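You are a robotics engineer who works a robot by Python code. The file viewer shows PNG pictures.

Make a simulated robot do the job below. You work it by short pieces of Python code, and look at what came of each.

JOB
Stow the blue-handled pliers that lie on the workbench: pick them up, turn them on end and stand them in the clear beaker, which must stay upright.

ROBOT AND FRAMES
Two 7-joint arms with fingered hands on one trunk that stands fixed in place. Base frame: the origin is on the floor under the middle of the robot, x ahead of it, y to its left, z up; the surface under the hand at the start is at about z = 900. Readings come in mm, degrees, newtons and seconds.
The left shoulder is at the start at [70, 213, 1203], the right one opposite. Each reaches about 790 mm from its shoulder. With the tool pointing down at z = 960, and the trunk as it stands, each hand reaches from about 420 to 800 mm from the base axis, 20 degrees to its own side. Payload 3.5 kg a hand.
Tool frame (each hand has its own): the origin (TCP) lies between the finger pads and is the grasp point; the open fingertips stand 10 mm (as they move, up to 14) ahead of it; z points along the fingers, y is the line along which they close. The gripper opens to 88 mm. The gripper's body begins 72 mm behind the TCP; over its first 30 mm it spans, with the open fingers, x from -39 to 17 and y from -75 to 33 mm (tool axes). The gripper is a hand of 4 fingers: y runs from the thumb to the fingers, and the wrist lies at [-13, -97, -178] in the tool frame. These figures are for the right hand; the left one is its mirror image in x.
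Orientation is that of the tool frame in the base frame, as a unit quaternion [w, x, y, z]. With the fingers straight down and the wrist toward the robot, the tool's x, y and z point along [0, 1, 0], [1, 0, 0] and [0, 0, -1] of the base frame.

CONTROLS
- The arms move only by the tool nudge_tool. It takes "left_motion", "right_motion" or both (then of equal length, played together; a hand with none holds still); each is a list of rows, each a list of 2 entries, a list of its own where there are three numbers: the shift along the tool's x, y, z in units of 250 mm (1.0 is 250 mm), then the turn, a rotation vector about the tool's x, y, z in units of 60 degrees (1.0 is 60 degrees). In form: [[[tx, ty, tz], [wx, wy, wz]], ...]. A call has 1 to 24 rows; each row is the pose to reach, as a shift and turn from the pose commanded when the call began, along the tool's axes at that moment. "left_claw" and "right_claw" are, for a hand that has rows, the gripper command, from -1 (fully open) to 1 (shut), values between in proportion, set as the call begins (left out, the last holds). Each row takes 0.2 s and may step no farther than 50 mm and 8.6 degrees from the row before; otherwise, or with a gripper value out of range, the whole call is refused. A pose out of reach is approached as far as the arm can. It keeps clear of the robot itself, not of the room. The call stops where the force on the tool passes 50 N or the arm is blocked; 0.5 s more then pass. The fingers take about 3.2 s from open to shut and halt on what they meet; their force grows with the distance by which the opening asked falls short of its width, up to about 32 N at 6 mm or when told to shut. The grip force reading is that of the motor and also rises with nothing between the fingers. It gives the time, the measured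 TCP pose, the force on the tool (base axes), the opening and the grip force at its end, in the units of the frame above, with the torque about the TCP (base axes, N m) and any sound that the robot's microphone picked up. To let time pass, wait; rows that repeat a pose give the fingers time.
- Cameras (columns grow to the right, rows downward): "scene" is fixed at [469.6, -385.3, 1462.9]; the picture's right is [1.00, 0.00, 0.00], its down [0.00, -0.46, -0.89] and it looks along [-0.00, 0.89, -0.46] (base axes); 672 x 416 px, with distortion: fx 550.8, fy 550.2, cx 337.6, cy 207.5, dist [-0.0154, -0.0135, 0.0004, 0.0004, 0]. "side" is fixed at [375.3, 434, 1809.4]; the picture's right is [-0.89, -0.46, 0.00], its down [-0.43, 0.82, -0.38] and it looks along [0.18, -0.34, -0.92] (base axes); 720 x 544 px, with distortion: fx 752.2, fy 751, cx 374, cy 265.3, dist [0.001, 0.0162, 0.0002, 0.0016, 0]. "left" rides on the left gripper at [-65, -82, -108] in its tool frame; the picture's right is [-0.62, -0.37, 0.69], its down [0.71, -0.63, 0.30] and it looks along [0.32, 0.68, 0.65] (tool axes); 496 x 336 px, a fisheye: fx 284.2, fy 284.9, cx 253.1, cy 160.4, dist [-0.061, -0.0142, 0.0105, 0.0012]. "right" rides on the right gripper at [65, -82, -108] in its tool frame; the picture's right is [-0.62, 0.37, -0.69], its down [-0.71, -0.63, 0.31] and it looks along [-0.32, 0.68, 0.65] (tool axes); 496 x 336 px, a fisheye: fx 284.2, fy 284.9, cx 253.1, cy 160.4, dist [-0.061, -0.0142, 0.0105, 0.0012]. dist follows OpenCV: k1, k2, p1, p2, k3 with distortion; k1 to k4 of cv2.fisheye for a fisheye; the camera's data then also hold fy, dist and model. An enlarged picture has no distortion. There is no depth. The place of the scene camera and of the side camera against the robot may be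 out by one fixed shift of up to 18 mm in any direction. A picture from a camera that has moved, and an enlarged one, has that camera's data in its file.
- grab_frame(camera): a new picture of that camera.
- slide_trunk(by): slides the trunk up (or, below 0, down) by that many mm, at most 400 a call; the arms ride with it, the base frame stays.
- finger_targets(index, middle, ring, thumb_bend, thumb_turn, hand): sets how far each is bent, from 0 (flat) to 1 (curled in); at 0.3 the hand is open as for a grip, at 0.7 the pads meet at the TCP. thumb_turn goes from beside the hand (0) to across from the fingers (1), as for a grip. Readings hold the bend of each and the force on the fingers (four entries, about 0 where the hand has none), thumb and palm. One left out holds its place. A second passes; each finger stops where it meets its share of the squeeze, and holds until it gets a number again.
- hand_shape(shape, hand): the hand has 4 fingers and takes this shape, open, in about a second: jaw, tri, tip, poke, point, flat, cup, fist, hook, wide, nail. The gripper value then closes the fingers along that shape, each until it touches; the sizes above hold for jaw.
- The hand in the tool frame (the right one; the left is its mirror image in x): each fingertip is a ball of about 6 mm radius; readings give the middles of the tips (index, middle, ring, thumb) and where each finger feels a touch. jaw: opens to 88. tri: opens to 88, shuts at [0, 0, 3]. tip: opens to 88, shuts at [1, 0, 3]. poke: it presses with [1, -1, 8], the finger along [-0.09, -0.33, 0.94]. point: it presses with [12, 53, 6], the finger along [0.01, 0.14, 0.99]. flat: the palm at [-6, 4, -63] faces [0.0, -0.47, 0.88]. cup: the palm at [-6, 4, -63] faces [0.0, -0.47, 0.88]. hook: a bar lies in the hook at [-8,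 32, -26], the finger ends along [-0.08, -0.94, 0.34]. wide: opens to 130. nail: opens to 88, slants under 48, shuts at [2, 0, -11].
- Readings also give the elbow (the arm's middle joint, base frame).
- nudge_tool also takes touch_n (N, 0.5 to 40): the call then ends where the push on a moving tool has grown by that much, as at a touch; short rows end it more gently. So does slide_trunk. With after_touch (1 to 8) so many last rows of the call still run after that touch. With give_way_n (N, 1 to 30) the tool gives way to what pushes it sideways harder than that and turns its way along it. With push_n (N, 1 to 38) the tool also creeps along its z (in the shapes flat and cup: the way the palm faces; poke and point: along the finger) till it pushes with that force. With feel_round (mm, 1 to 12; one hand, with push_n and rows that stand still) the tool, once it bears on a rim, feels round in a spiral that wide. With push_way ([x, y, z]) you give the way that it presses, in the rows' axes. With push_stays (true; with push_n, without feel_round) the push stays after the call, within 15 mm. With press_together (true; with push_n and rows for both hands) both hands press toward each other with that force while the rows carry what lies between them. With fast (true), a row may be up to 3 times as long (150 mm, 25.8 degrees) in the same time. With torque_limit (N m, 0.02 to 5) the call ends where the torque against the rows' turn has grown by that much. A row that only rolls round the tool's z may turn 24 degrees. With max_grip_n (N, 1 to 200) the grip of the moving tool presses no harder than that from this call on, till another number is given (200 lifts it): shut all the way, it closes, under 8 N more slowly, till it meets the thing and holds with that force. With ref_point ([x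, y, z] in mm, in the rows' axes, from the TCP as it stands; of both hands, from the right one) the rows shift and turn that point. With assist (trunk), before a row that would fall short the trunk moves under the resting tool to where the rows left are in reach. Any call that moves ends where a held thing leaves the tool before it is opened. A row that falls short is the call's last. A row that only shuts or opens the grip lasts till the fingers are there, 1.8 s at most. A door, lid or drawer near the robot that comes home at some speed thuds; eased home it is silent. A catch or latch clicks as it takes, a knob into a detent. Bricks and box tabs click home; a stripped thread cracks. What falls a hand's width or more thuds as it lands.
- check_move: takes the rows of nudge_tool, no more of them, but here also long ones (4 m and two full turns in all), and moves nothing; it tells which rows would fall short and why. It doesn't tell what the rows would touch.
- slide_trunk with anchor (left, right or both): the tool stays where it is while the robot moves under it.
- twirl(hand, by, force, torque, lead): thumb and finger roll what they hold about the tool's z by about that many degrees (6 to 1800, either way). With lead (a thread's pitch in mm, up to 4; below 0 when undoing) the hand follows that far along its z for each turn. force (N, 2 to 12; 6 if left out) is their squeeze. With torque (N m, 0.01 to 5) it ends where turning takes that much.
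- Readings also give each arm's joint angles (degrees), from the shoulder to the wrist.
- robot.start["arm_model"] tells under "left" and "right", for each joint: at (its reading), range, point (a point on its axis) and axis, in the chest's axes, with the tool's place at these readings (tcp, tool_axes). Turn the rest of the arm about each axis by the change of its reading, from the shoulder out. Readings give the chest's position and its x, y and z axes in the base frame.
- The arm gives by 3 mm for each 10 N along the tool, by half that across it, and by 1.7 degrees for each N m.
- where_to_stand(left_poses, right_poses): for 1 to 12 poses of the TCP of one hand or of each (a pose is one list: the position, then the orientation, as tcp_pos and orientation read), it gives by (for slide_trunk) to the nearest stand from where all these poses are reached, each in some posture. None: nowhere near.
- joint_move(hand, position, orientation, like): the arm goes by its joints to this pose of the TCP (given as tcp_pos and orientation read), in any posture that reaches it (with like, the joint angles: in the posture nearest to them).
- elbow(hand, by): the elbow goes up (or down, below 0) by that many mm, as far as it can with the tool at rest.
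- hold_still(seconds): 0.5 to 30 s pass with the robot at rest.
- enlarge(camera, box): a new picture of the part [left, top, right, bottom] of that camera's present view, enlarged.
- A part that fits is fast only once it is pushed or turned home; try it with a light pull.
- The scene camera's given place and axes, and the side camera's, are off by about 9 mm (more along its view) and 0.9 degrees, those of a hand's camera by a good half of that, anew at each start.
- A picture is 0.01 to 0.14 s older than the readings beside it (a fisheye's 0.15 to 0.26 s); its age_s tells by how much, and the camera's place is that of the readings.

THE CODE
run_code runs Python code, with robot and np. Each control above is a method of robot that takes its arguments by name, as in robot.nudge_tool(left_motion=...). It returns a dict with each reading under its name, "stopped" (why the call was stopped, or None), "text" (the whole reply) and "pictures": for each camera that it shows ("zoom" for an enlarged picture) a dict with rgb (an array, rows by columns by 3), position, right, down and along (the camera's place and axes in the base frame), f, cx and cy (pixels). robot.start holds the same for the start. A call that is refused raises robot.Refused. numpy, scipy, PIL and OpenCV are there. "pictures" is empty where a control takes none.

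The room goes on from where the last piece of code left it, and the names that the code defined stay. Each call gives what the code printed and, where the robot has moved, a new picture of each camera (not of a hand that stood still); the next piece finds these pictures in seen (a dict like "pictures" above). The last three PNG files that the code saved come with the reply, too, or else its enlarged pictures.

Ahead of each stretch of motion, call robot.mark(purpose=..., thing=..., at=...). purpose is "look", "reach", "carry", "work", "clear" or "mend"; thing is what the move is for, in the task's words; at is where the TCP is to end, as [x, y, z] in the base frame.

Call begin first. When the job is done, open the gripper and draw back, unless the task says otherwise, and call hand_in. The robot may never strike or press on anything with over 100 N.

Request:
begin()

```text
The code runs in /workdir/runs/start0.
time: 0.0
left_tcp_pos: [300.1, 443.7, 1249.4]
left_orientation: [0.0, 0.707, 0.707, -0.002]
left_ft_force: [0.1, -0.4, -0.7]
left_torque: [0.0, 0.0, -0.01]
left_opening: 87.8
left_grasp_force: 0.2
left_shape: jaw
left_bend: [0.3, 0.3, 0.3, 0.3, 0.97]
left_finger forces: [0.1, 0.1, 0.1, 0.0, 0.0, 0.0]
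left_fingertips: [[-4.9, 50.0, 2.5], [9.1, 49.7, 2.8], [22.3, 49.2, -0.5], [-0.3, -49.9, 1.5]]
left_joint angles: [169.8, -4.7, -85.6, 113.1, -70.1, -38.4, -23.7]
left_elbow: [124.0, 214.9, 1493.9]
right_tcp_pos: [530.3, 54.1, 1294.9]
right_orientation: [0.0, 0.707, 0.707, -0.001]
right_ft_force: [-0.7, -1.0, 0.3]
right_torque: [0.01, 0.01, 0.03]
right_opening: 87.5
right_grasp_force: 0.0
right_shape: jaw
right_bend: [0.3, 0.3, 0.3, 0.3, 0.97]
right_finger forces: [0.0, 0.0, 0.0, 0.0, 0.0, 0.0]
right_fingertips: [[4.7, 48.9, 2.4], [-9.2, 49.3, 3.4], [-22.8, 50.2, 0.5], [-0.2, -50.2, 1.4]]
right_joint angles: [154.2, -16.0, 47.1, 58.8, 56.9, -47.4, -11.0]
right_elbow: [208.9, -110.8, 1446.9]
trunk travel left (down, up): [-766.0, 74.0]
chest position: [2.0, 2.4, 1202.8]
chest axes: [[1.0, 0.0, -0.0021], [0.0, 1.0, -0.0015], [0.0021, 0.0015, 1.0]]
at 0 s; pictures: scene, right, left, side
```

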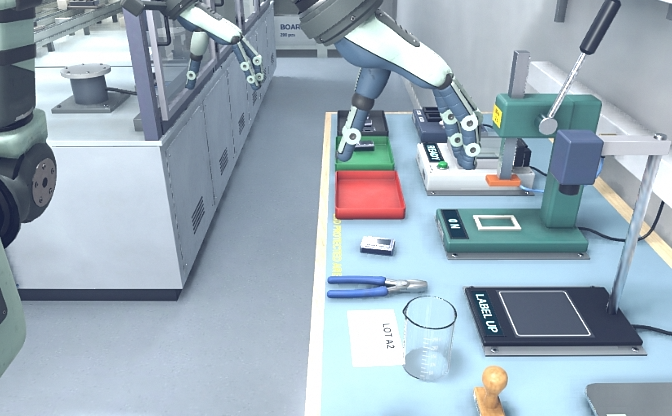

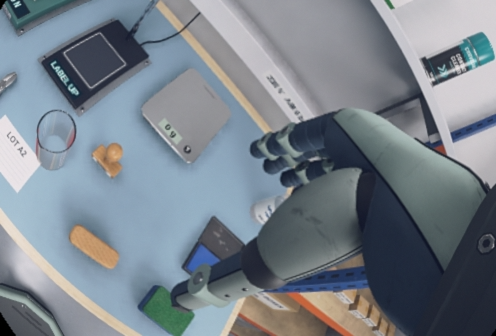

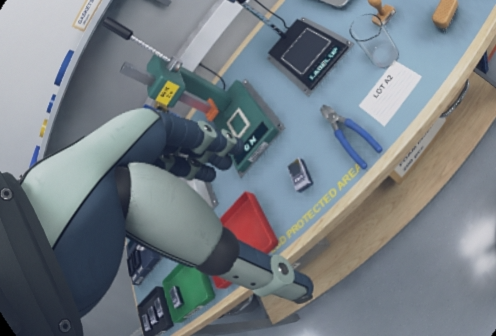

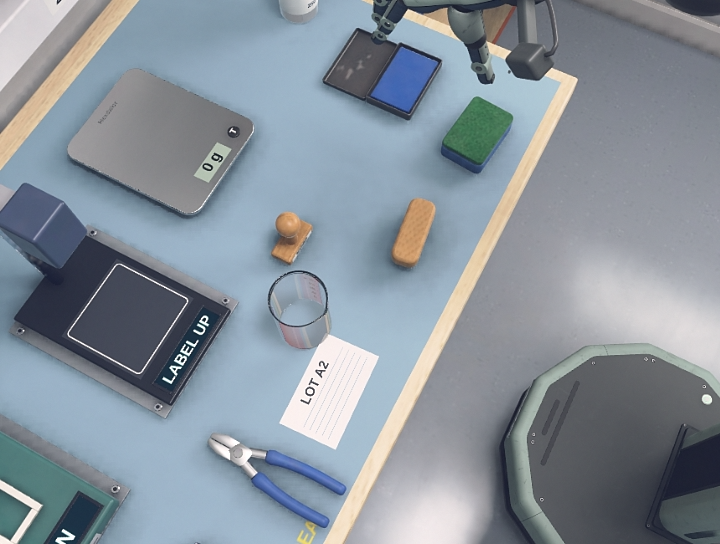

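```python
import json
print(robot.start.keys())
for k,p in robot.start['pictures'].items():
    print(k,{a:b for a,b in p.items() if a!='rgb'})
print(json.dumps(robot.start['arm_model']))
z1=robot.enlarge(camera='side',box=[195,410,365,540])
z2=robot.enlarge(camera='scene',box=[315,255,445,320])
z3=robot.enlarge(camera='scene',box=[370,280,500,395])
for z in (z1,z2,z3): print({a:b for a,b in z['pictures']['zoom'].items() if a!='rgb'}, z['pictures']['zoom']['rgb'].shape)
```

```text
dict_keys(['stopped', 'text', 'time', 'left_tcp_pos', 'left_orientation', 'left_ft_force', 'left_torque', 'left_opening', 'left_grasp_force', 'left_shape', 'left_bend', 'left_finger forces', 'left_fingertips', 'left_joint angles', 'left_elbow', 'right_tcp_pos', 'right_orientation', 'right_ft_force', 'right_torque', 'right_opening', 'right_grasp_force', 'right_shape', 'right_bend', 'right_finger forces', 'right_fingertips', 'right_joint angles', 'right_elbow', 'trunk travel left (down, up)', 'chest position', 'chest axes', 'pictures', 'arm_model'])
scene {'position': array([ 469.6, -385.3, 1462.9]), 'right': array([1.    , 0.0033, 0.    ]), 'down': array([ 0.0015, -0.4583, -0.8888]), 'along': array([-0.0029,  0.8888, -0.4583]), 'f': 550.8, 'cx': 337.6, 'cy': 207.5, 'fy': 550.2, 'dist': array([-0.0154, -0.0135,  0.0004,  0.0004,  0.    ]), 'model': 'radial', 'age_s': 0.033}
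right {'position': array([ 448.3,  119.3, 1404.3]), 'right': array([ 0.3682, -0.6196,  0.6932]), 'down': array([-0.6311, -0.714 , -0.303 ]), 'along': array([ 0.6827, -0.3259, -0.654 ]), 'f': 284.2, 'cx': 253.1, 'cy': 160.4, 'fy': 284.9, 'dist': array([-0.061 , -0.0142,  0.0105,  0.0012]), 'model': 'fisheye', 'age_s': 0.243}
left {'position': array([ 217.7,  377.1, 1358.2]), 'right': array([-0.3693, -0.6207, -0.6915]), 'down': array([-0.6316,  0.7136, -0.3032]), 'along': array([ 0.6817,  0.3248, -0.6556]), 'f': 284.2, 'cx': 253.1, 'cy': 160.4, 'fy': 284.9, 'dist': array([-0.061 , -0.0142,  0.0105,  0.0012]), 'model': 'fisheye', 'age_s': 0.24}
side {'position': array([ 375.3,  434. , 1809.4]), 'right': array([-0.8863, -0.4632,  0.    ]), 'down': array([-0.428 ,  0.8189, -0.3824]), 'along': array([ 0.1771, -0.3389, -0.924 ]), 'f': 752.2, 'cx': 374.0, 'cy': 265.3, 'fy': 751.0, 'dist': array([0.001 , 0.0162, 0.0002, 0.0016, 0.    ]), 'model': 'radial', 'age_s': 0.023}
{"left": {"at": [169.76, -4.69, -85.6, 113.13, -70.1, -38.38, -23.74], "range": [[-66.0, 170.0], [-23.0, 147.0], [-147.0, 147.0], [2.0, 144.0], [-84.0, 84.0], [-115.0, 115.0], [-172.0, 172.0]], "point": [[67.5, 143.6, 0.5], [67.5, 211.1, 0.6], [83.0, 203.7, 87.5], [121.8, 215.2, 292.1], [130.5, 434.0, 247.5], [197.5, 452.1, 227.2], [230.8, 452.2, 183.4]], "axis": [[0.0, -1.0, -0.0015], [-0.9844, -0.0003, 0.1758], [-0.1752, 0.0833, -0.981], [-0.9804, 0.0762, 0.1816], [0.1964, 0.3136, 0.929], [0.3207, -0.9159, 0.2414], [-0.6044, -0.0016, 0.7967]], "slides": [false, false, false, false, false, false, false], "tcp": [295.0, 439.9, 49.7], "tool_axes": [[0.0001, 1.0, 0.0021], [1.0, -0.0001, 0.0032], [0.0032, 0.0021, -1.0]]}, "right": {"at": [154.16, -15.96, 47.09, 58.76, 56.87, -47.44, -11.05], "range": [[-66.0, 170.0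], [-23.0, 147.0], [-147.0, 147.0], [2.0, 144.0], [-84.0, 84.0], [-115.0, 115.0], [-172.0, 172.0]], "point": [[67.5, -147.2, 0.1], [67.5, -214.7, 0.0], [104.4, -190.5, 76.7], [205.8, -113.6, 241.9], [355.9, 47.6, 279.9], [427.1, 37.4, 272.5], [460.3, 37.5, 228.7]], "axis": [[0.0, -1.0, -0.0015], [0.9009, 0.0007, -0.434], [0.4172, 0.2737, 0.8666], [-0.7411, 0.6544, 0.1501], [-0.0839, 0.1316, -0.9877], [-0.1527, -0.9812, -0.1177], [0.6042, 0.0015, -0.7968]], "slides": [false, false, false, false, false, false, false], "tcp": [524.5, 50.4, 95.0], "tool_axes": [[0.0, 1.0, 0.002], [1.0, 0.0, 0.003], [0.003, 0.002, -1.0]]}}
{'position': array([ 375.3,  434. , 1809.4]), 'right': array([-0.8863, -0.4632,  0.    ]), 'down': array([-0.428 ,  0.8189, -0.3824]), 'along': array([ 0.1771, -0.3389, -0.924 ]), 'f': 3156.3, 'cx': 754.9, 'cy': -608.0, 'age_s': 0.023} (546, 720, 3)
{'position': array([ 469.6, -385.3, 1462.9]), 'right': array([1.    , 0.0033, 0.    ]), 'down': array([ 0.0015, -0.4583, -0.8888]), 'along': array([-0.0029,  0.8888, -0.4583]), 'f': 2844.6, 'cx': 116.9, 'cy': -205.9, 'age_s': 0.033} (416, 672, 3)
{'position': array([ 469.6, -385.3, 1462.9]), 'right': array([1.    , 0.0033, 0.    ]), 'down': array([ 0.0015, -0.4583, -0.8888]), 'along': array([-0.0029,  0.8888, -0.4583]), 'f': 1981.3, 'cx': -15.3, 'cy': -261.1, 'age_s': 0.033} (416, 672, 3)
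at 0 s; pictures: 002_zoom.png, 003_zoom.png, 004_zoom.png
```

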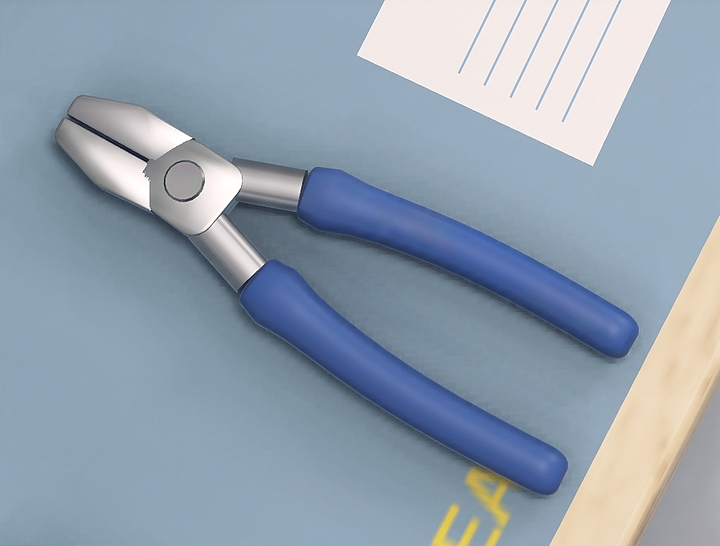

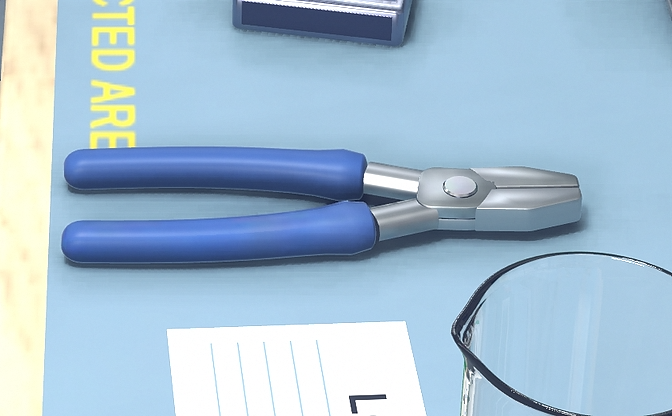

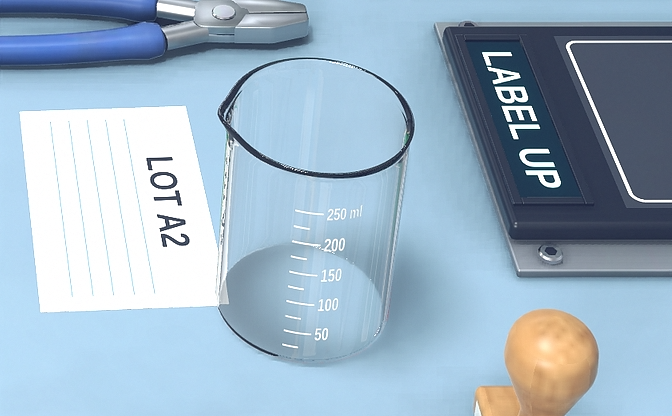

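```python
z4=robot.enlarge(camera='side',box=[250,255,400,455])
z5=robot.enlarge(camera='left',box=[300,0,430,180])
z6=robot.enlarge(camera='right',box=[0,60,140,200])
for z in (z4,z5,z6): print({a:b for a,b in z['pictures']['zoom'].items() if a!='rgb'}, z['pictures']['zoom']['rgb'].shape)
```

```text
{'position': array([ 375.3,  434. , 1809.4]), 'right': array([-0.8863, -0.4632,  0.    ]), 'down': array([-0.428 ,  0.8189, -0.3824]), 'along': array([ 0.1771, -0.3389, -0.924 ]), 'f': 2051.9, 'cx': 493.8, 'cy': 28.0, 'age_s': 0.023} (546, 720, 3)
{'position': array([ 217.7,  377.1, 1358.2]), 'right': array([-0.3693, -0.6207, -0.6915]), 'down': array([-0.6316,  0.7136, -0.3032]), 'along': array([ 0.6817,  0.3248, -0.6556]), 'f': 550.3, 'cx': -47.1, 'cy': 450.3, 'age_s': 0.24} (496, 496, 3)
{'position': array([ 448.3,  119.3, 1404.3]), 'right': array([ 0.3682, -0.6196,  0.6932]), 'down': array([-0.6311, -0.714 , -0.303 ]), 'along': array([ 0.6827, -0.3259, -0.654 ]), 'f': 448.6, 'cx': 687.5, 'cy': 334.7, 'age_s': 0.243} (496, 496, 3)
at 0 s; pictures: 005_zoom.png, 006_zoom.png, 007_zoom.png
```

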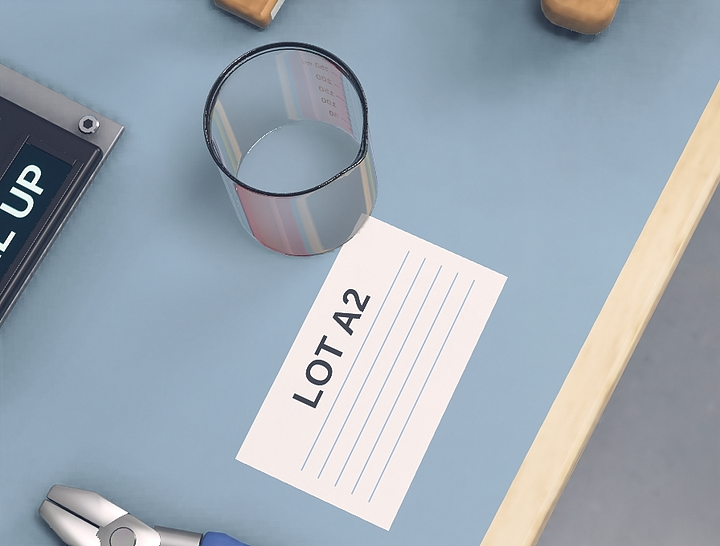

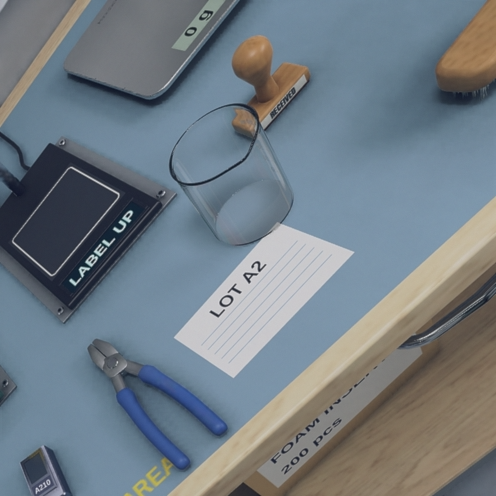

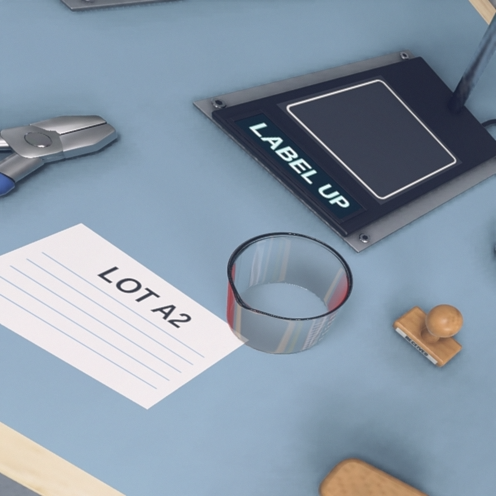

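```python
import cv2
from scipy.spatial.transform import Rotation as Rot
from scipy.optimize import least_squares
Z={i+1:z['pictures']['zoom'] for i,z in enumerate((z1,z2,z3,z4,z5,z6))}
S=robot.start['pictures']
def camR(p): 
    M=np.array([p['right'],p['down'],p['along']]).T
    u,s,vt=np.linalg.svd(M); return u@vt
def nrm(p,uv):
    K=np.array([[p['f'],0,p['cx']],[0,p.get('fy',p['f']),p['cy']],[0,0,1.]])
    a=np.array([[uv]],float)
    if p.get('model')=='fisheye': n=cv2.fisheye.undistortPoints(a,K,np.array(p['dist']))[0,0]
    elif p.get('model')=='radial': n=cv2.undistortPoints(a,K,np.array(p['dist']))[0,0]
    else: n=np.array([(uv[0]-p['cx'])/p['f'],(uv[1]-p['cy'])/p['f']])
    v=np.array([n[0],n[1],1.]); return v/np.linalg.norm(v)
def ray(p,uv): return np.array(p['position'],float), camR(p)@nrm(p,uv)
def tri(rays):
    A=np.zeros((3,3));b=np.zeros(3)
    for o,d in rays:
        P=np.eye(3)-np.outer(d,d);A+=P;b+=P@o
    X=np.linalg.solve(A,b)
    return X,[round(float(np.linalg.norm(np.cross(X-o,d))),1) for o,d in rays]
obs={
'A':[('side',Z[4],(389,530)),('left',Z[5],(233,377.5)),('scene',Z[3],(20,111))],
'B':[('side',Z[4],(235,459)),('left',Z[5],(174.5,338)),('right',Z[6],(81,223)),('scene',Z[3],(187,106))],
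'C':[('side',Z[4],(507.5,277)),('left',Z[5],(354,252)),('right',Z[6],(146,409)),('scene',Z[3],(40,312))],
'piv':[('side',Z[1],(184,181)),('scene',Z[2],(460,186)),('left',Z[5],(113,361)),('right',Z[6],(38,139))],
's1':[('side',Z[4],(88,124)),('scene',Z[3],(551,251)),('right',Z[6],(364,238)),('left',Z[5],(162,194))],
's2':[('side',S['side'],(159,407)),('right',Z[6],(218,103)),('left',Z[5],(60,312)),('scene',Z[3],(467,24))],
's3':[('side',S['side'],(94,232)),('right',Z[6],(405,55)),('left',Z[5],(62,142))],
}
for k,v in obs.items():
    X,e=tri([ray(p,uv) for c,p,uv in v]); print(k,X.round(1),e)
```

```text
A [483.3 333.9 905.4] [4.0, 5.1, 2.1]
B [558.2 339.6 906.5] [5.1, 2.0, 5.9, 4.2]
C [490.1 211.3 904.9] [5.0, 3.3, 6.5, 4.6]
piv [579.9 392.1 922.1] [4.5, 4.7, 2.4, 5.7]
s1 [696.  237.6 911.8] [4.8, 3.7, 6.1, 1.1]
s2 [694.2 390.7 914.6] [5.4, 5.3, 1.9, 3.6]
s3 [ 776.1  283.2 1046.6] [39.4, 33.9, 44.8]
at 0 s; pictures: none, as the robot has not moved
```

```python
z7=robot.enlarge(camera='scene',box=[320,70,500,180])
z8=robot.enlarge(camera='scene',box=[160,10,290,100])
z9=robot.enlarge(camera='side',box=[350,0,570,100])
for i,z in zip((7,8,9),(z7,z8,z9)): Z[i]=z['pictures']['zoom']
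def q2R(q): return Rot.from_quat([q[1],q[2],q[3],q[0]]).as_matrix()
def proj(p,X):
    v=camR(p).T@(np.array(X)-p['position'])
    K=np.array([[p['f'],0,p['cx']],[0,p.get('fy',p['f']),p['cy']],[0,0,1.]])
    if p.get('model')=='fisheye': return cv2.fisheye.projectPoints(v.reshape(1,1,3),np.zeros(3),np.zeros(3),K,np.array(p['dist']))[0][0,0]
    if p.get('model')=='radial': return cv2.projectPoints(v.reshape(1,1,3),np.zeros(3),np.zeros(3),K,np.array(p['dist']))[0][0,0]
    return (K@v)[:2]/v[2]
st=robot.start
for h,idx in (('right',(7,9)),('left',(8,))):
    R=q2R(st[h+'_orientation']);P=np.array(st[h+'_tcp_pos'])
    for t in st[h+'_fingertips']:
        X=P+R@np.array(t); print(h,X.round(1),[proj(Z[i],X).round(1) for i in idx])
```

```text
right [ 579.2   58.8 1292.4] [array([547.7, 291.2]), array([ 52.3, 175.9])]
right [ 579.6   44.9 1291.4] [array([561.8, 317.6]), array([ 75.7, 140. ])]
right [ 580.5   31.3 1294.4] [array([580.6, 328.3]), array([96.6, 94.5])]
right [ 480.1   53.9 1293.6] [array([118. , 293.7]), array([407.4, 305.3])]
left [ 350.1  438.8 1246.8] [array([499.1, 346.1])]
left [ 349.8  452.8 1246.4] [array([503.6, 336.3])]
left [ 349.3  466.  1249.7] [array([506.5, 316.7])]
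left [ 250.2  443.4 1248. ] [array([199.9, 338.5])]
at 0 s; pictures: 008_zoom.png, 009_zoom.png, 010_zoom.png
```

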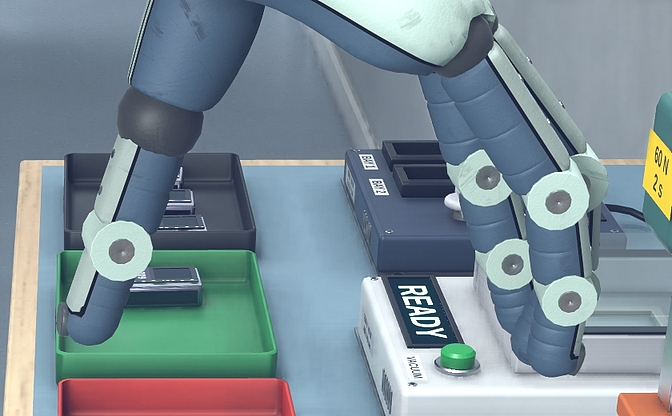

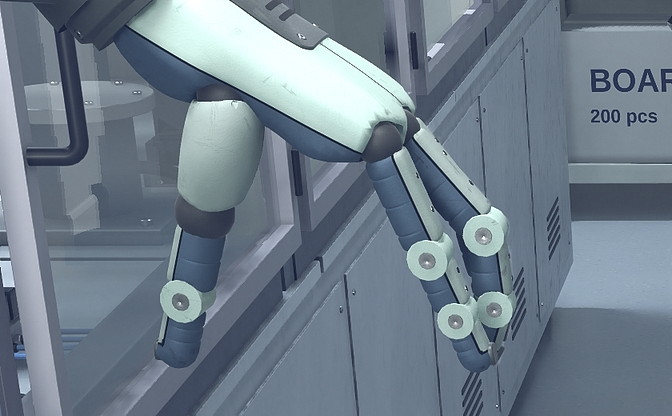

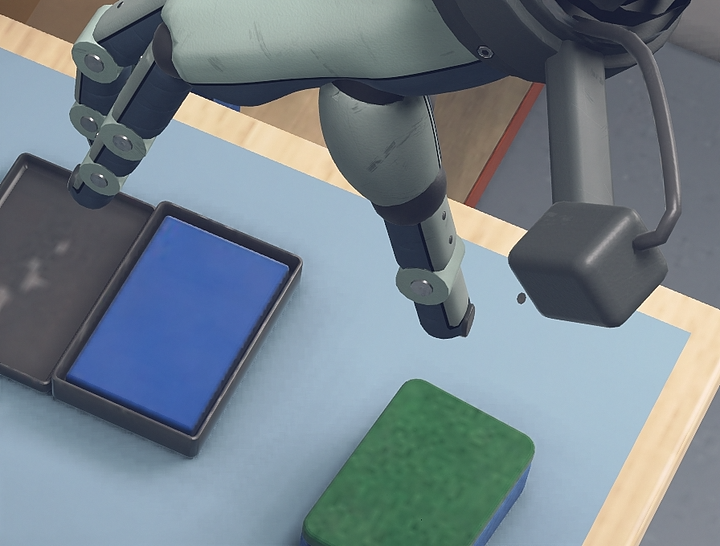

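```python
obs['s3']=[('side',S['side'],(94,232)),('left',Z[5],(62,142))]
def tipw(st,h,i): return np.array(st[h+'_tcp_pos'])+q2R(st[h+'_orientation'])@np.array(st[h+'_fingertips'][i])
known=[('scene',Z[7],(92,321),tipw(st,'right',3)),('scene',Z[7],(555,352),tipw(st,'right',2)),
('scene',Z[8],(177,348),tipw(st,'left',3)),('scene',Z[8],(476,354),tipw(st,'left',0)),
('side',Z[9],(441,315),tipw(st,'right',3)),('side',Z[9],(90,186),tipw(st,'right',0))]
cams=['scene','side','left','right']
def cray(c,p,uv,C):
    R0=camR(p); d=C[c]
    return np.array(p['position'])+R0@d[:3], R0@Rot.from_rotvec(np.radians(d[3:])).as_matrix()@nrm(p,uv)
def bundle(obs,known,flat=('A','B','C')):
    keys=list(obs)
    X0=[tri([ray(p,uv) for c,p,uv in obs[k]])[0] for k in keys]
    def res(x):
        C={c:x[6*i:6*i+6] for i,c in enumerate(cams)}
        P={k:x[24+3*i:27+3*i] for i,k in enumerate(keys)}
        r=[]
        for c in cams:
            s=(10,0.7) if c in('scene','side') else (3.5,0.35)
            r+=list(C[c][:3]/s[0])+list(C[c][3:]/s[1])
        for k in keys:
            for c,p,uv in obs[k]:
                o,d=cray(c,p,uv,C); v=P[k]-o; n=np.linalg.norm(v)
                r+=list(np.cross(v,d)/max(0.4,n/p['f']*0.7))
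        for c,p,uv,X in known:
            o,d=cray(c,p,uv,C); r+=list(np.cross(X-o,d)/1.0)
        zs=np.array([P[k][2] for k in flat]); r+=list((zs-zs.mean())/0.2)
        zs=np.array([P[k][2] for k in ('s1','s2','s3')]); r+=list((zs-zs.mean())/0.5)
        return np.array(r)
    s=least_squares(res,np.r_[np.zeros(24),np.concatenate(X0)])
    x=s.x
    C={c:x[6*i:6*i+6] for i,c in enumerate(cams)}
    P={k:x[24+3*i:27+3*i] for i,k in enumerate(keys)}
    cov=np.linalg.inv(s.jac.T@s.jac); sd=np.sqrt(np.diag(cov))
    print('cost',s.cost)
    for c in cams: print(c,C[c].round(2))
    for i,k in enumerate(keys): print(k,P[k].round(1),sd[24+3*i:27+3*i].round(1),tri([cray(c,p,uv,C) for c,p,uv in obs[k]])[1])
    return C,P
C,P=bundle(obs,known)
def onz(c,p,uv,z):
    o,d=cray(c,p,uv,C); return o+d*(z-o[2])/d[2]
```

```text
cost 13.9408455426631
scene [ 6.42 -9.24  4.46 -0.39 -0.03  0.23]
side [-9.47 -1.13 -8.92 -0.09 -0.03  0.06]
left [-0.9   1.71 -1.33 -0.15 -0.15 -0.13]
right [ 2.5   0.87  1.92  0.16  0.2  -0.22]
A [488.5 339.  903.1] [1.4 2.5 3.1] [0.5, 0.6, 0.2]
B [564.  343.1 902.9] [1.7 2.6 3.1] [0.1, 0.4, 0.1, 0.5]
C [494.8 213.2 903. ] [1.4 2.  3.1] [0.2, 0.3, 0.3, 0.3]
piv [586.3 397.  916.6] [1.8 2.8 3.2] [0.8, 0.6, 0.9, 0.2]
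s1 [702.8 240.2 909.5] [2.2 2.3 3.4] [0.4, 0.5, 0.4, 1.1]
s2 [701.9 395.6 909.8] [2.4 3.  3.5] [0.9, 0.7, 1.2, 0.5]
s3 [910.2 238.8 909.8] [3.7 2.7 3.5] [0.1, 0.1]
at 0 s; pictures: none, as the robot has not moved
```

```python
zt=903
print('pliers side')
for n,uv,z in [('nose',(66,118),912),('noseA',(78,97),911),('noseB',(56,140),911),('headA',(195,140),915),('headB',(152,211),915),
 ('h1 start',(305,195),910),('h2 start',(254,280),910),('h1 end',(635,342),910),('h2 end',(563,479),910),
 ('h1 endc',(613,332),910),('h2 endc',(541,468),910),
 ('h1 out0',(335,168),910),('h1 in0',(315,230),910),('h2 out0',(250,320),910),('h2 in0',(293,268),910),
 ('h1 out1',(400,196),910),('h1 in1',(380,247),910),('h2 out1',(310,360),910),('h2 in1',(340,315),910),
 ('h1 out2',(490,234),910),('h1 in2',(467,281),910),('h2 out2',(395,421),910),('h2 in2',(423,374),910),
 ('h1 out3',(620,308),910),('h1 in3',(597,350),910),('h2 out3',(525,487),910),('h2 in3',(548,442),910)]:
    print(n,onz('side',Z[1],uv,z).round(1))
print('scene')
for n,uv,z in [('nose',(580,187),914),('h1end',(62,242),910),('h2end',(64,170),910),('h1 start',(375,226),910),('h2 start',(365,175),910)]:
    print(n,onz('scene',Z[2],uv,z).round(1))
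print(tri([cray('side',Z[1],(613,332),C),cray('scene',Z[2],(83,242),C)]),tri([cray('side',Z[1],(541,468),C),cray('scene',Z[2],(84,169),C)]))
print('nose',tri([cray('side',Z[1],(68,118),C),cray('scene',Z[2],(578,186),C)]))
print('head corner',tri([cray('side',Z[1],(194,140),C),cray('scene',Z[2],(476,207),C)]))
# beaker rim
rim=[('side',Z[4],[(287,44),(206,120),(270,194),(365,105),(235,61),(340,60),(225,173)]),
     ('scene',Z[3],[(312,60),(411,125),(330,176),(260,69),(380,78),(270,164),(385,163)]),
     ('right',Z[6],[(280,234),(351,280),(295,319),(230,265),(330,248),(335,308)]),
     ('left',Z[5],[(237,104),(170,165),(190,184),(195,121)])]
def rr(x):
    return [np.linalg.norm(onz(c,p,uv,x[2])[:2]-x[:2])-x[3] for c,p,L in rim for uv in L]
s=least_squares(rr,[600,190,1000,35]);print(s.x,np.round(s.fun,1))
bot=[('side',Z[4],[(300,256),(265,246),(350,238),(377,195)]),('scene',Z[3],[(300,362),(250,351),(350,354),(383,315),(217,310)]),('left',Z[5],[(240,245),(293,205),(275,230)]),('right',Z[6],[(280,353),(320,340)])]
def rb(x):
    return [np.linalg.norm(onz(c,p,uv,905)[:2]-x[:2])-x[2] for c,p,L in bot for uv in L]
s2=least_squares(rb,[600,190,35]);print(s2.x,np.round(s2.fun,1))
print('spout',onz('side',Z[4],(364,157),s.x[2]))
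print('stamp top',tri([cray('side',S['side'],(288,224),C),cray('scene',Z[3],(552,352),C)]))
print('box',onz('scene',S['scene'],(361,253),903),onz('scene',S['scene'],(392,256),903),onz('scene',S['scene'],(395,238),915))
print('cam head',tri([cray('side',S['side'],(40,225),C),cray('scene',S['scene'],(577,158),C)]))
```

```text
pliers side
nose [626.3 397.6 912. ]
noseA [626.7 391.  911. ]
noseB [625.7 404.1 911. ]
headA [589.9 386.1 915. ]
headB [590.4 408.4 915. ]
h1 start [555.6 384.6 910. ]
h2 start [556.4 411.1 910. ]
h1 end [454.2 376.6 910. ]
h2 end [454.6 417.3 910. ]
h1 endc [460.9 377.1 910. ]
h2 endc [461.3 417.6 910. ]
h1 out0 [551.9 374.2 910. ]
h1 in0 [548.2 391.5 910. ]
h2 out0 [551.8 420.9 910. ]
h2 in0 [548.4 403.3 910. ]
h1 out1 [531.7 372.4 910. ]
h1 in1 [529.7 387.1 910. ]
h2 out1 [531.6 422.4 910. ]
h2 in1 [530.3 408.2 910. ]
h1 out2 [504.1 369.8 910. ]
h1 in2 [503.6 383.9 910. ]
h2 out2 [502.7 425.4 910. ]
h2 in2 [502.1 411.1 910. ]
h1 out3 [462.3 370.6 910. ]
h1 in3 [462.6 383.4 910. ]
h2 out3 [462.7 423.9 910. ]
h2 in3 [462.8 410.8 910. ]
scene
nose [626.2 399.6 914. ]
h1end [454.5 375.2 910. ]
h2end [454.4 415.6 910. ]
h1 start [557.  383.6 910. ]
h2 start [555.9 412.3 910. ]
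(array([461.17215783, 377.01977627, 908.64228632]), [0.1, 0.1]) (array([461.2472153 , 417.56850398, 908.98590286]), [0.1, 0.1])
nose (array([624.93211623, 397.51760277, 915.81887484]), [0.2, 0.2])
head corner (array([590.07559895, 386.28667371, 915.57841007]), [0.0, 0.0])
[599.19154009 218.17222849 997.02364598  34.40837703] [-0.8 -0.6  0.1 -0.3 -0.   0.   0.5 -0.8 -0.7  0.9 -0.6  0.1  1.9 -0.2
 -0.1 -1.3 -0.7  0.5 -0.7 -1.9  0.8  0.6 -0.   3.3]
[597.75517349 218.08032788  33.5669655 ] [ 0.4  0.9 -0.9 -0.5  0.6  2.6 -0.  -0.5  0.2 -0.5  0.1 -0.1 -1.6 -0.7]
spout [561.04231602 218.33292597 997.02364598]
stamp top (array([667.99171363, 129.12178073, 964.77691554]), [0.3, 0.3])
box [516.79526499 514.77489477 903.        ] [575.09890583 503.95045329 903.        ] [584.42315127 550.26115323 915.        ]
cam head (array([ 800.22471117,  316.75420167, 1181.04965683]), [1.0, 1.0])
at 0 s; pictures: none, as the robot has not moved
```

```python
from scipy.spatial.transform import Slerp
def R2q(R):
    q=Rot.from_matrix(R).as_quat(); return [q[3],q[0],q[1],q[2]]
def Rv(ax,deg): return Rot.from_rotvec(np.array(ax,float)/np.linalg.norm(ax)*np.radians(deg)).as_matrix()
last=robot.start
def pose(r=None):
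    r=r or last; return np.array(r['left_tcp_pos'],float),q2R(r['left_orientation'])
def rows_for(poses,base=None):
    p0,R0=base or pose()
    return [[(R0.T@(np.array(p)-p0)/250).tolist(),(np.degrees(Rot.from_matrix(R0.T@R).as_rotvec())/60).tolist()] for p,R in poses]
Rg0=np.array([[1,0,0],[0,-1,0],[0,0,-1.]]).T
Rg=Rv([0,1,0],6)@Rg0
pg=np.array([492,397.4,917])
def Rfin(th,lean=0):
    t=np.radians(th); z=np.array([np.cos(t),-np.sin(t),0]); x=np.array([0,0,-1.]); y=np.cross(z,x)
    R=np.array([x,y,z]).T
    return R@Rv([0,1,0],lean)@Rg0.T@Rg
print(robot.check_move(left_motion=rows_for([(pg+[0,0,80],Rg),(pg,Rg)]))['text'])
for th in (30,45,60,75,90,110,130):
    Rf=Rfin(th)
    r=robot.check_move(left_motion=rows_for([(pg+[0,0,80],Rg),(pg,Rg),(pg+[0,0,100],Rg),([598,218,1160],Rf),([598,218,1040],Rfin(th,12))]))
    print(th,Rfin(th,12)[:,2].round(2),r['text'])
print(r.keys())
```

```text
every row is in reach
left fingertips at the last pose, as now bent (base frame): [[487.0, 348.0, 917.0], [500.0, 347.0, 915.0], [515.0, 347.0, 916.0], [492.0, 447.0, 918.0]]
30 [ 0.86 -0.5  -0.1 ] every row is in reach
left fingertips at the last pose, as now bent (base frame): [[624.0, 258.0, 1047.0], [624.0, 260.0, 1033.0], [620.0, 262.0, 1019.0], [573.0, 173.0, 1041.0]]
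45 [ 0.7 -0.7 -0.1] every row is in reach
left fingertips at the last pose, as now bent (base frame): [[634.0, 250.0, 1047.0], [634.0, 251.0, 1033.0], [631.0, 254.0, 1019.0], [563.0, 181.0, 1041.0]]
60 [ 0.5  -0.86 -0.1 ] left hand would fall short: row 4 (row 4: the arm would meet the robot's body; short by 246.0 mm and 142.0 degrees; another posture of the arm reaches the last pose; with assist the robot looks for a place from which the rows are in reach)
left fingertips at the last pose, as now bent (base frame): [[641.0, 240.0, 1047.0], [642.0, 241.0, 1033.0], [640.0, 244.0, 1019.0], [555.0, 191.0, 1041.0]]
75 [ 0.26 -0.96 -0.1 ] left hand would fall short: row 4 (row 4: the arm would meet the robot's body; short by 252.0 mm and 136.0 degrees; another posture of the arm reaches the last pose; with assist the robot looks for a place from which the rows are in reach)
left fingertips at the last pose, as now bent (base frame): [[645.0, 228.0, 1047.0], [646.0, 228.0, 1033.0], [645.0, 233.0, 1019.0], [549.0, 203.0, 1041.0]]
90 [ 0.   -0.99 -0.1 ] left hand would fall short: row 4, 5 (row 4: the arm would meet the robot's body; short by 252.0 mm and 128.0 degrees; another posture of the arm reaches the last pose; with assist the robot looks for a place from which the rows are in reach)
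left fingertips at the last pose, as now bent (base frame): [[646.0, 215.0, 1047.0], [647.0, 215.0, 1033.0], [647.0, 220.0, 1019.0], [547.0, 216.0, 1041.0]]
110 [-0.34 -0.93 -0.1 ] left hand would fall short: row 4, 5 (row 4: the arm would meet the robot's body; short by 253.0 mm and 117.0 degrees; another posture of the arm reaches the last pose; with assist the robot looks for a place from which the rows are in reach)
left fingertips at the last pose, as now bent (base frame): [[643.0, 198.0, 1046.0], [644.0, 198.0, 1032.0], [645.0, 202.0, 1019.0], [550.0, 233.0, 1041.0]]
130 [-0.64 -0.76 -0.1 ] left hand would fall short: row 4, 5 (row 4: the arm would meet the robot's body; short by 253.0 mm and 109.0 degrees; no clear posture reaches the last pose from here; it does with the tool turned by [15.0, -15.0, 21.0] degrees about the base axes; with assist the robot looks for a place from which the rows are in reach)
left fingertips at the last pose, as now bent (base frame): [[633.0, 184.0, 1046.0], [634.0, 184.0, 1032.0], [637.0, 187.0, 1019.0], [558.0, 249.0, 1042.0]]
dict_keys(['stopped', 'text', 'left hand would fall short', 'left fingertips at the last pose, as now bent (base frame)', 'pictures'])
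at 0 s; pictures: scene, side
```

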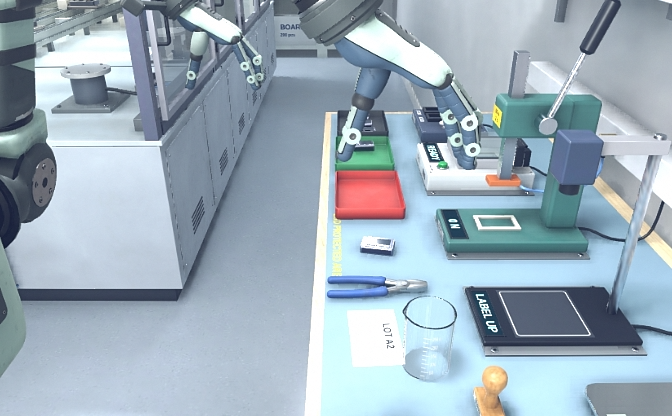

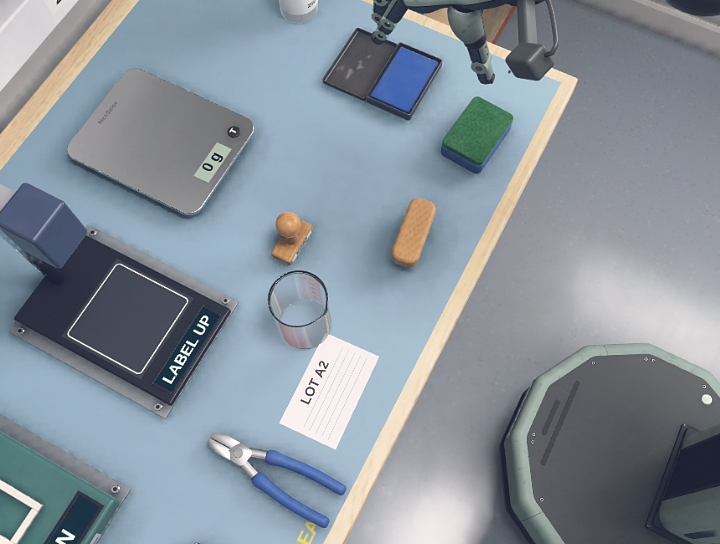

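```python
AM=robot.start['arm_model']['left']
ch=np.array(robot.start['chest position']); chR=np.array(robot.start['chest axes']).T
def fk(q,AM=AM):
    R=np.eye(3);t=np.zeros(3);pts=[]
    for i in range(7):
        p=np.array(AM['point'][i]);Ri=Rv(AM['axis'][i],q[i]-AM['at'][i])
        pts.append(ch+chR@(R@p+t))
        t=R@(p-Ri@p)+t;R=R@Ri
    return ch+chR@(R@np.array(AM['tcp'])+t),chR@R@np.array(AM['tool_axes']).T,np.array(pts)
print(fk(AM['at']))
lo,hi=np.array(AM['range']).T
def ik(p,R,q0,ez=None,w=0.02):
    def f(q):
        a,b,pts=fk(q)
        r=np.r_[a-p,3*np.degrees(Rot.from_matrix(R.T@b).as_rotvec()),w*(q-q0)]
        if ez is not None: r=np.r_[r,0.2*(pts[3][2]-ez)]
        return r
    s=least_squares(f,np.clip(q0,lo+.01,hi-.01),bounds=(lo,hi)); return s.x,np.linalg.norm(s.fun[:6])
def interp(a,b,n):
    sl=Slerp([0,1],Rot.from_matrix([a[1],b[1]]))
    return [(np.array(a[0])*(1-s)+np.array(b[0])*s,sl(s).as_matrix()) for s in np.linspace(0,1,n+1)[1:]]
q=np.array(AM['at'])
W=[pose(),(pg+[0,0,80],Rg),(pg,Rg),(pg+[0,0,100],Rg),(np.array([598,218,1160]),Rfin(45)),(np.array([598,218,1040]),Rfin(45,12))]
for a,b in zip(W[:-1],W[1:]):
    for p,R in interp(a,b,5):
        q,e=ik(p,R,q); pts=fk(q)[2]
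        print(p.round(),q.round(),round(e,1),'elb',pts[3].round(),'wr',pts[5].round())
    print()
```

```text
(array([ 297.10437,  442.37455, 1251.22065]), array([[ 1.04410000e-04,  1.00000672e+00,  1.10000000e-03],
       [ 1.00000315e+00, -9.52000000e-05,  6.00000000e-04],
       [ 5.99790000e-04,  1.10015000e-03, -1.00000987e+00]]), array([[  69.50105,  146.00075, 1202.94285],
       [  69.50126,  213.5009 , 1202.9416 ],
       [  85.18375,  206.23125, 1289.82015],
       [ 124.41341,  218.03815, 1494.32142],
       [ 133.01975,  436.77125, 1449.37495],
       [ 199.97712,  454.8408 , 1428.9071 ],
       [ 233.18514,  454.8751 , 1385.03702]]))
[ 338.  434. 1199.] [163.   5. -77. 109. -73. -36. -35.] 0.0 elb [ 160.  267. 1480.] wr [ 254.  479. 1378.]
[ 377.  425. 1148.] [155.  14. -68. 101. -76. -36. -44.] 0.0 elb [ 199.  311. 1451.] wr [ 313.  496. 1328.]
[ 415.  416. 1098.] [144.  23. -56.  87. -79. -40. -49.] 0.0 elb [ 238.  349. 1405.] wr [ 380.  505. 1277.]
[ 454.  407. 1047.] [130.  33. -36.  66. -82. -51. -49.] 0.0 elb [ 268.  388. 1337.] wr [ 451.  505. 1225.]
[492. 397. 997.] [112.  43.   5.  48. -58. -82. -68.] 0.0 elb [ 281.  415. 1257.] wr [ 523.  494. 1173.]

[492. 397. 981.] [110.  43.   5.  47. -58. -80. -69.] 0.0 elb [ 283.  414. 1249.] wr [ 523.  494. 1157.]
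[492. 397. 965.] [107.  43.   5.  47. -57. -79. -70.] 0.0 elb [ 286.  413. 1239.] wr [ 523.  494. 1141.]
[492. 397. 949.] [104.  43.   6.  45. -57. -77. -72.] 0.0 elb [ 288.  412. 1229.] wr [ 523.  494. 1125.]
[492. 397. 933.] [101.  43.   7.  44. -56. -77. -73.] 0.0 elb [ 290.  411. 1218.] wr [ 523.  494. 1109.]
[492. 397. 917.] [ 98.  42.   8.  43. -55. -76. -75.] 0.0 elb [ 292.  410. 1207.] wr [ 523.  494. 1093.]

[492. 397. 937.] [102.  43.   6.  45. -56. -77. -73.] 0.0 elb [ 290.  411. 1221.] wr [ 523.  494. 1113.]
[492. 397. 957.] [106.  43.   5.  46. -57. -78. -71.] 0.0 elb [ 287.  412. 1234.] wr [ 523.  494. 1133.]
[492. 397. 977.] [109.  43.   5.  47. -57. -80. -69.] 0.0 elb [ 284.  413. 1246.] wr [ 523.  494. 1153.]
[492. 397. 997.] [112.  43.   5.  48. -57. -82. -68.] 0.0 elb [ 280.  415. 1258.] wr [ 523.  494. 1173.]
[ 492.  397. 1017.] [115.  44.   5.  49. -57. -84. -66.] 0.0 elb [ 276.  416. 1268.] wr [ 523.  494. 1193.]

[ 513.  362. 1046.] [107.  54.  35.  50. -38. -86. -57.] 0.0 elb [ 254.  443. 1233.] wr [ 521.  520. 1172.]
[ 534.  326. 1074.] [102.  63.  48.  63. -34. -68. -42.] 0.0 elb [ 222.  467. 1216.] wr [ 494.  513. 1141.]
[ 556.  290. 1103.] [102.  72.  50.  84. -32. -39. -31.] 0.0 elb [ 185.  486. 1209.] wr [ 456.  466. 1115.]
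[ 577.  254. 1131.] [100.  74.  53. 104. -33.  -2. -22.] 0.0 elb [ 175.  491. 1204.] wr [ 421.  382. 1107.]
[ 598.  218. 1160.] [ 97.  65.  59. 118. -38.  40. -12.] 0.0 elb [ 217.  471. 1205.] wr [ 405.  274. 1129.]

[ 598.  218. 1136.] [ 95.  64.  57. 117. -39.  40. -14.] 0.0 elb [ 219.  469. 1200.] wr [ 405.  274. 1112.]
[ 598.  218. 1112.] [ 93.  64.  56. 116. -41.  39. -16.] 0.0 elb [ 223.  467. 1194.] wr [ 404.  275. 1096.]
[ 598.  218. 1088.] [ 91.  63.  55. 114. -42.  39. -17.] 0.0 elb [ 227.  465. 1189.] wr [ 404.  275. 1079.]
[ 598.  218. 1064.] [ 89.  61.  54. 113. -42.  39. -18.] 0.0 elb [ 231.  461. 1183.] wr [ 403.  275. 1063.]
[ 598.  218. 1040.] [ 87.  60.  53. 111. -43.  38. -18.] 0.0 elb [ 236.  458. 1177.] wr [ 404.  275. 1046.]
at 0 s; pictures: none, as the robot has not moved
```

```python
def ease(n):
    t=np.linspace(0,1,n+1)[1:]; return 0.5-0.5*np.cos(np.pi*t)
def show(r):
    for k in r:
        if k.startswith('left') or k in('time','stopped') or 'sound' in k: print(k,r[k])
    if 'left_tcp_pos' in r: print('tips',[tipw(r,'left',i).round(1).tolist() for i in range(4)])
p0,R0=pose()
p1=np.array([492,397.4,960.])
sl=Slerp([0,1],Rot.from_matrix([R0,Rg]))
c=p1+[0,0,110]
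path=[((1-s)**2*p0+2*s*(1-s)*c+s*s*p1, sl(s).as_matrix()) for s in ease(18)]
rows=rows_for(path)
t=robot.check_move(left_motion=rows)['text'];print(t)
if t.startswith('every'):
    robot.mark(purpose='reach',thing='blue-handled pliers',at=[492,397.4,917])
    last=robot.nudge_tool(left_motion=rows,left_claw=-0.62); cmd=path[-1]
    show(last)
```

```text
every row is in reach
left fingertips at the last pose, as now bent (base frame): [[486.0, 348.0, 960.0], [500.0, 347.0, 958.0], [514.0, 347.0, 959.0], [491.0, 447.0, 961.0]]
stopped None
time 4.7
left_tcp_pos [489.4, 395.6, 962.7]
left_orientation [-0.001, 0.999, 0.003, -0.053]
left_ft_force [0.2, -0.4, -0.2]
left_torque [0.0, 0.02, 0.02]
left_opening 71.6
left_grasp_force 0.0
left_shape jaw
left_bend [0.37, 0.38, 0.38, 0.38, 0.98]
left_finger forces [0.0, 0.0, 0.0, 0.1, 0.0, 0.1]
left_fingertips [[-4.9, 41.8, 3.9], [8.9, 41.0, 2.5], [23.1, 42.3, -0.5], [-0.5, -42.0, 2.3]]
left_joint angles [107.3, 42.2, 1.4, 46.7, -63.8, -76.0, -65.2]
left_elbow [285.4, 410.4, 1239.9]
left joints allow a turn about the tool's z of [0.0, -360.0]
tips [[484.4, 353.8, 959.2], [498.2, 354.7, 959.2], [512.7, 353.4, 960.7], [488.4, 437.6, 960.6]]
at 5 s; pictures: scene, left, side
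```

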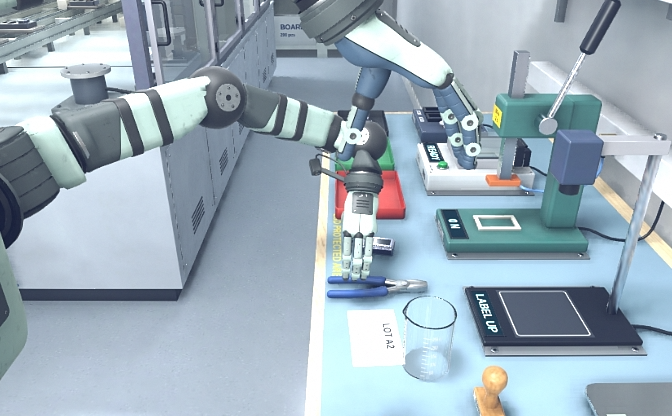

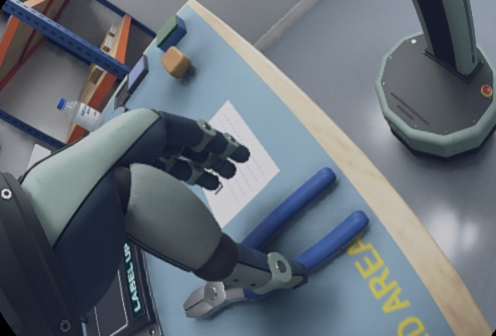

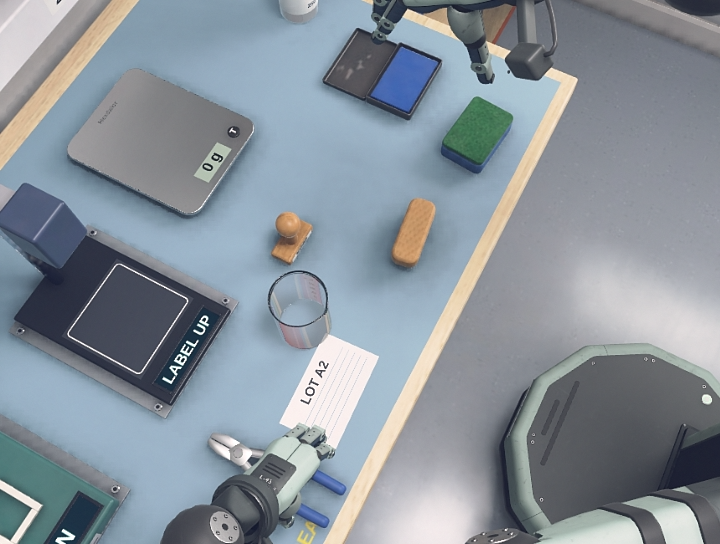

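```python
r1=last; seen1=seen
for i,(c,b) in zip((10,11,12),(('left',[180,85,390,325]),('scene',[315,235,445,305]),('side',[260,400,380,544]))):
    Z[i]=robot.enlarge(camera=c,box=b)['pictures']['zoom']
for i in (10,11,12):
    print([proj(Z[i],tipw(last,'left',k)).round(1) for k in range(4)])
print([proj(Z[10],X).round(1) for X in (P['A'],P['B'],P['C'],P['piv'],[461.2,377,909],[461.2,417.6,909])])
```

```text
[array([162.6, 132.5]), array([139. , 158.3]), array([111. , 179.3]), array([263.1, 342.3])]
[array([172. , 233.7]), array([216.3, 232.3]), array([262.9, 230.7]), array([180.5,  89.7])]
[array([361. , 217.5]), array([318.2, 197.8]), array([276.9, 170.1]), array([203.1, 479.6])]
[array([219.3, 163.9]), array([119.7, 264.6]), array([131.4,  45.9]), array([100. , 389.9]), array([299.6, 176.8]), array([364.1, 256.6])]
at 5 s; pictures: 023_zoom.png, 024_zoom.png, 025_zoom.png
```

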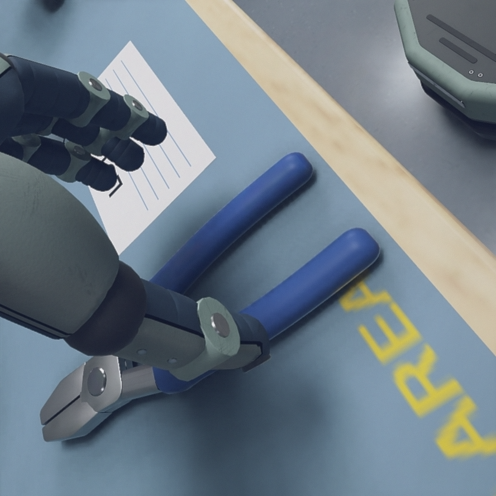

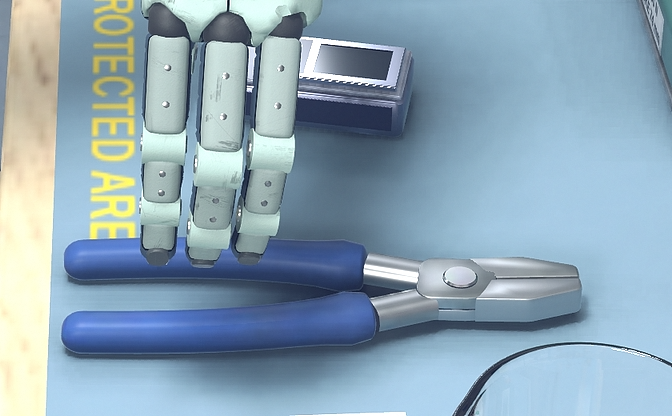

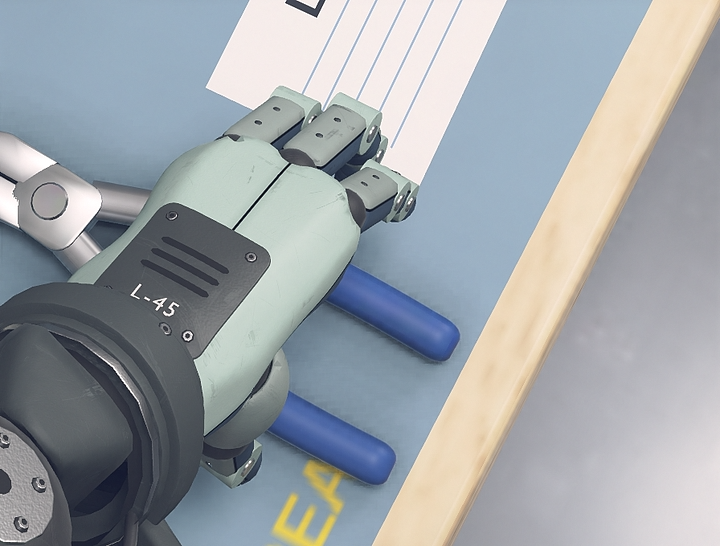

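```python
obs['A'].append(('left',Z[10],(215.5,157)));obs['B'].append(('left',Z[10],(118,258)));obs['C'].append(('left',Z[10],(130,41)));obs['piv'].append(('left',Z[10],(96.5,382)))
obs['e1']=[('side',Z[1],(613,332)),('scene',Z[2],(83,242)),('left',Z[10],(296,169))]
obs['e2']=[('side',Z[1],(541,468)),('scene',Z[2],(84,169)),('left',Z[10],(358,248))]
known+=[('left',Z[10],(152,130),tipw(r1,'left',0)),('left',Z[10],(129,156),tipw(r1,'left',1)),('left',Z[10],(102,177),tipw(r1,'left',2)),('left',Z[10],(247,339),tipw(r1,'left',3)),
('scene',Z[11],(158,245),tipw(r1,'left',0)),('scene',Z[11],(204,246),tipw(r1,'left',1)),('scene',Z[11],(250,245),tipw(r1,'left',2))]
C,P=bundle(obs,known)
s=least_squares(rr,[600,190,1000,35],loss='soft_l1',f_scale=0.5);print(s.x,np.round(s.fun,1))
```

```text
cost 21.548826212193124
scene [  8.12 -10.04   6.56  -0.45  -0.23   0.43]
side [-9.75 -5.07 -6.41 -0.39  0.07 -0.1 ]
left [ 4.49  0.42 -0.08 -0.28 -0.46 -0.06]
right [ 1.06  1.24  2.04  0.11  0.11 -0.29]
A [486.5 338.6 903.5] [0.4 0.5 0.6] [0.4, 0.5, 0.2, 0.0]
B [561.7 342.9 903.2] [0.5 0.6 0.6] [0.0, 0.4, 0.1, 0.5, 0.2]
C [493.  213.5 903.4] [0.5 0.6 0.6] [0.2, 0.3, 0.3, 0.3, 0.1]
piv [584.  396.5 916.7] [0.5 0.6 0.7] [0.7, 0.5, 1.4, 0.3, 0.4]
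s1 [700.4 240.7 909. ] [0.7 0.9 0.9] [0.4, 0.6, 0.4, 1.2]
s2 [699.3 395.3 909.3] [0.7 1.  0.9] [0.7, 0.7, 0.9, 0.4]
s3 [906.6 239.9 909.3] [1.7 1.5 1.1] [0.0, 0.0]
e1 [459.1 376.5 909.2] [0.4 0.5 0.7] [0.1, 0.3, 0.2]
e2 [459.2 416.9 909.6] [0.4 0.5 0.7] [0.1, 0.0, 0.0]
[597.14892878 218.55566015 996.43217568  34.22021408] [-0.1 -0.4 -0.5 -0.2  0.6  0.5  0.3 -0.2 -0.2  0.4 -0.3  0.7  1.2 -0.1
  0.  -1.1 -0.7  0.6 -0.5 -1.8  0.1 -0.   0.2  2.1]
at 5 s; pictures: none, as the robot has not moved
```

```python
def seg(a,b,n):
    sl=Slerp([0,1],Rot.from_matrix([a[1],b[1]]))
    return [(np.array(a[0],float)*(1-s)+np.array(b[0],float)*s,sl(min(s,1)).as_matrix()) for s in ease(n)]
Rg=Rv([0,1,0],8)@Rg0
pg=np.array([492,396.6,913.5])
rows=rows_for(seg(pose(),(pg,Rg),8))
robot.mark(purpose='reach',thing='blue-handled pliers',at=pg.tolist())
last=robot.nudge_tool(left_motion=rows,touch_n=2.5)
show(last)
Z[13]=robot.enlarge(camera='left',box=[150,85,390,325])['pictures']['zoom']
Z[14]=robot.enlarge(camera='scene',box=[315,245,445,315])['pictures']['zoom']
```

```text
stopped None
time 7.4
left_tcp_pos [494.8, 397.5, 912.1]
left_orientation [0.001, 0.998, -0.001, -0.069]
left_ft_force [0.5, 0.2, -0.4]
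left_torque [-0.01, 0.02, -0.02]
left_opening 71.6
left_grasp_force 0.0
left_shape jaw
left_bend [0.37, 0.38, 0.38, 0.38, 0.98]
left_finger forces [0.0, 0.0, 0.0, 0.0, 0.0, 0.0]
left_fingertips [[-4.9, 41.8, 3.9], [8.9, 41.0, 2.5], [23.1, 42.3, -0.5], [-0.5, -42.0, 2.3]]
left_joint angles [95.8, 42.5, 12.0, 39.7, -54.3, -79.4, -73.2]
left_elbow [293.8, 408.4, 1195.3]
left joints allow a turn about the tool's z of [50.0, -290.0]
tips [[489.3, 355.7, 909.0], [503.2, 356.5, 908.5], [517.7, 355.2, 909.5], [494.1, 439.5, 909.8]]
at 7 s; pictures: scene, left, side, 027_zoom.png, 028_zoom.png
```

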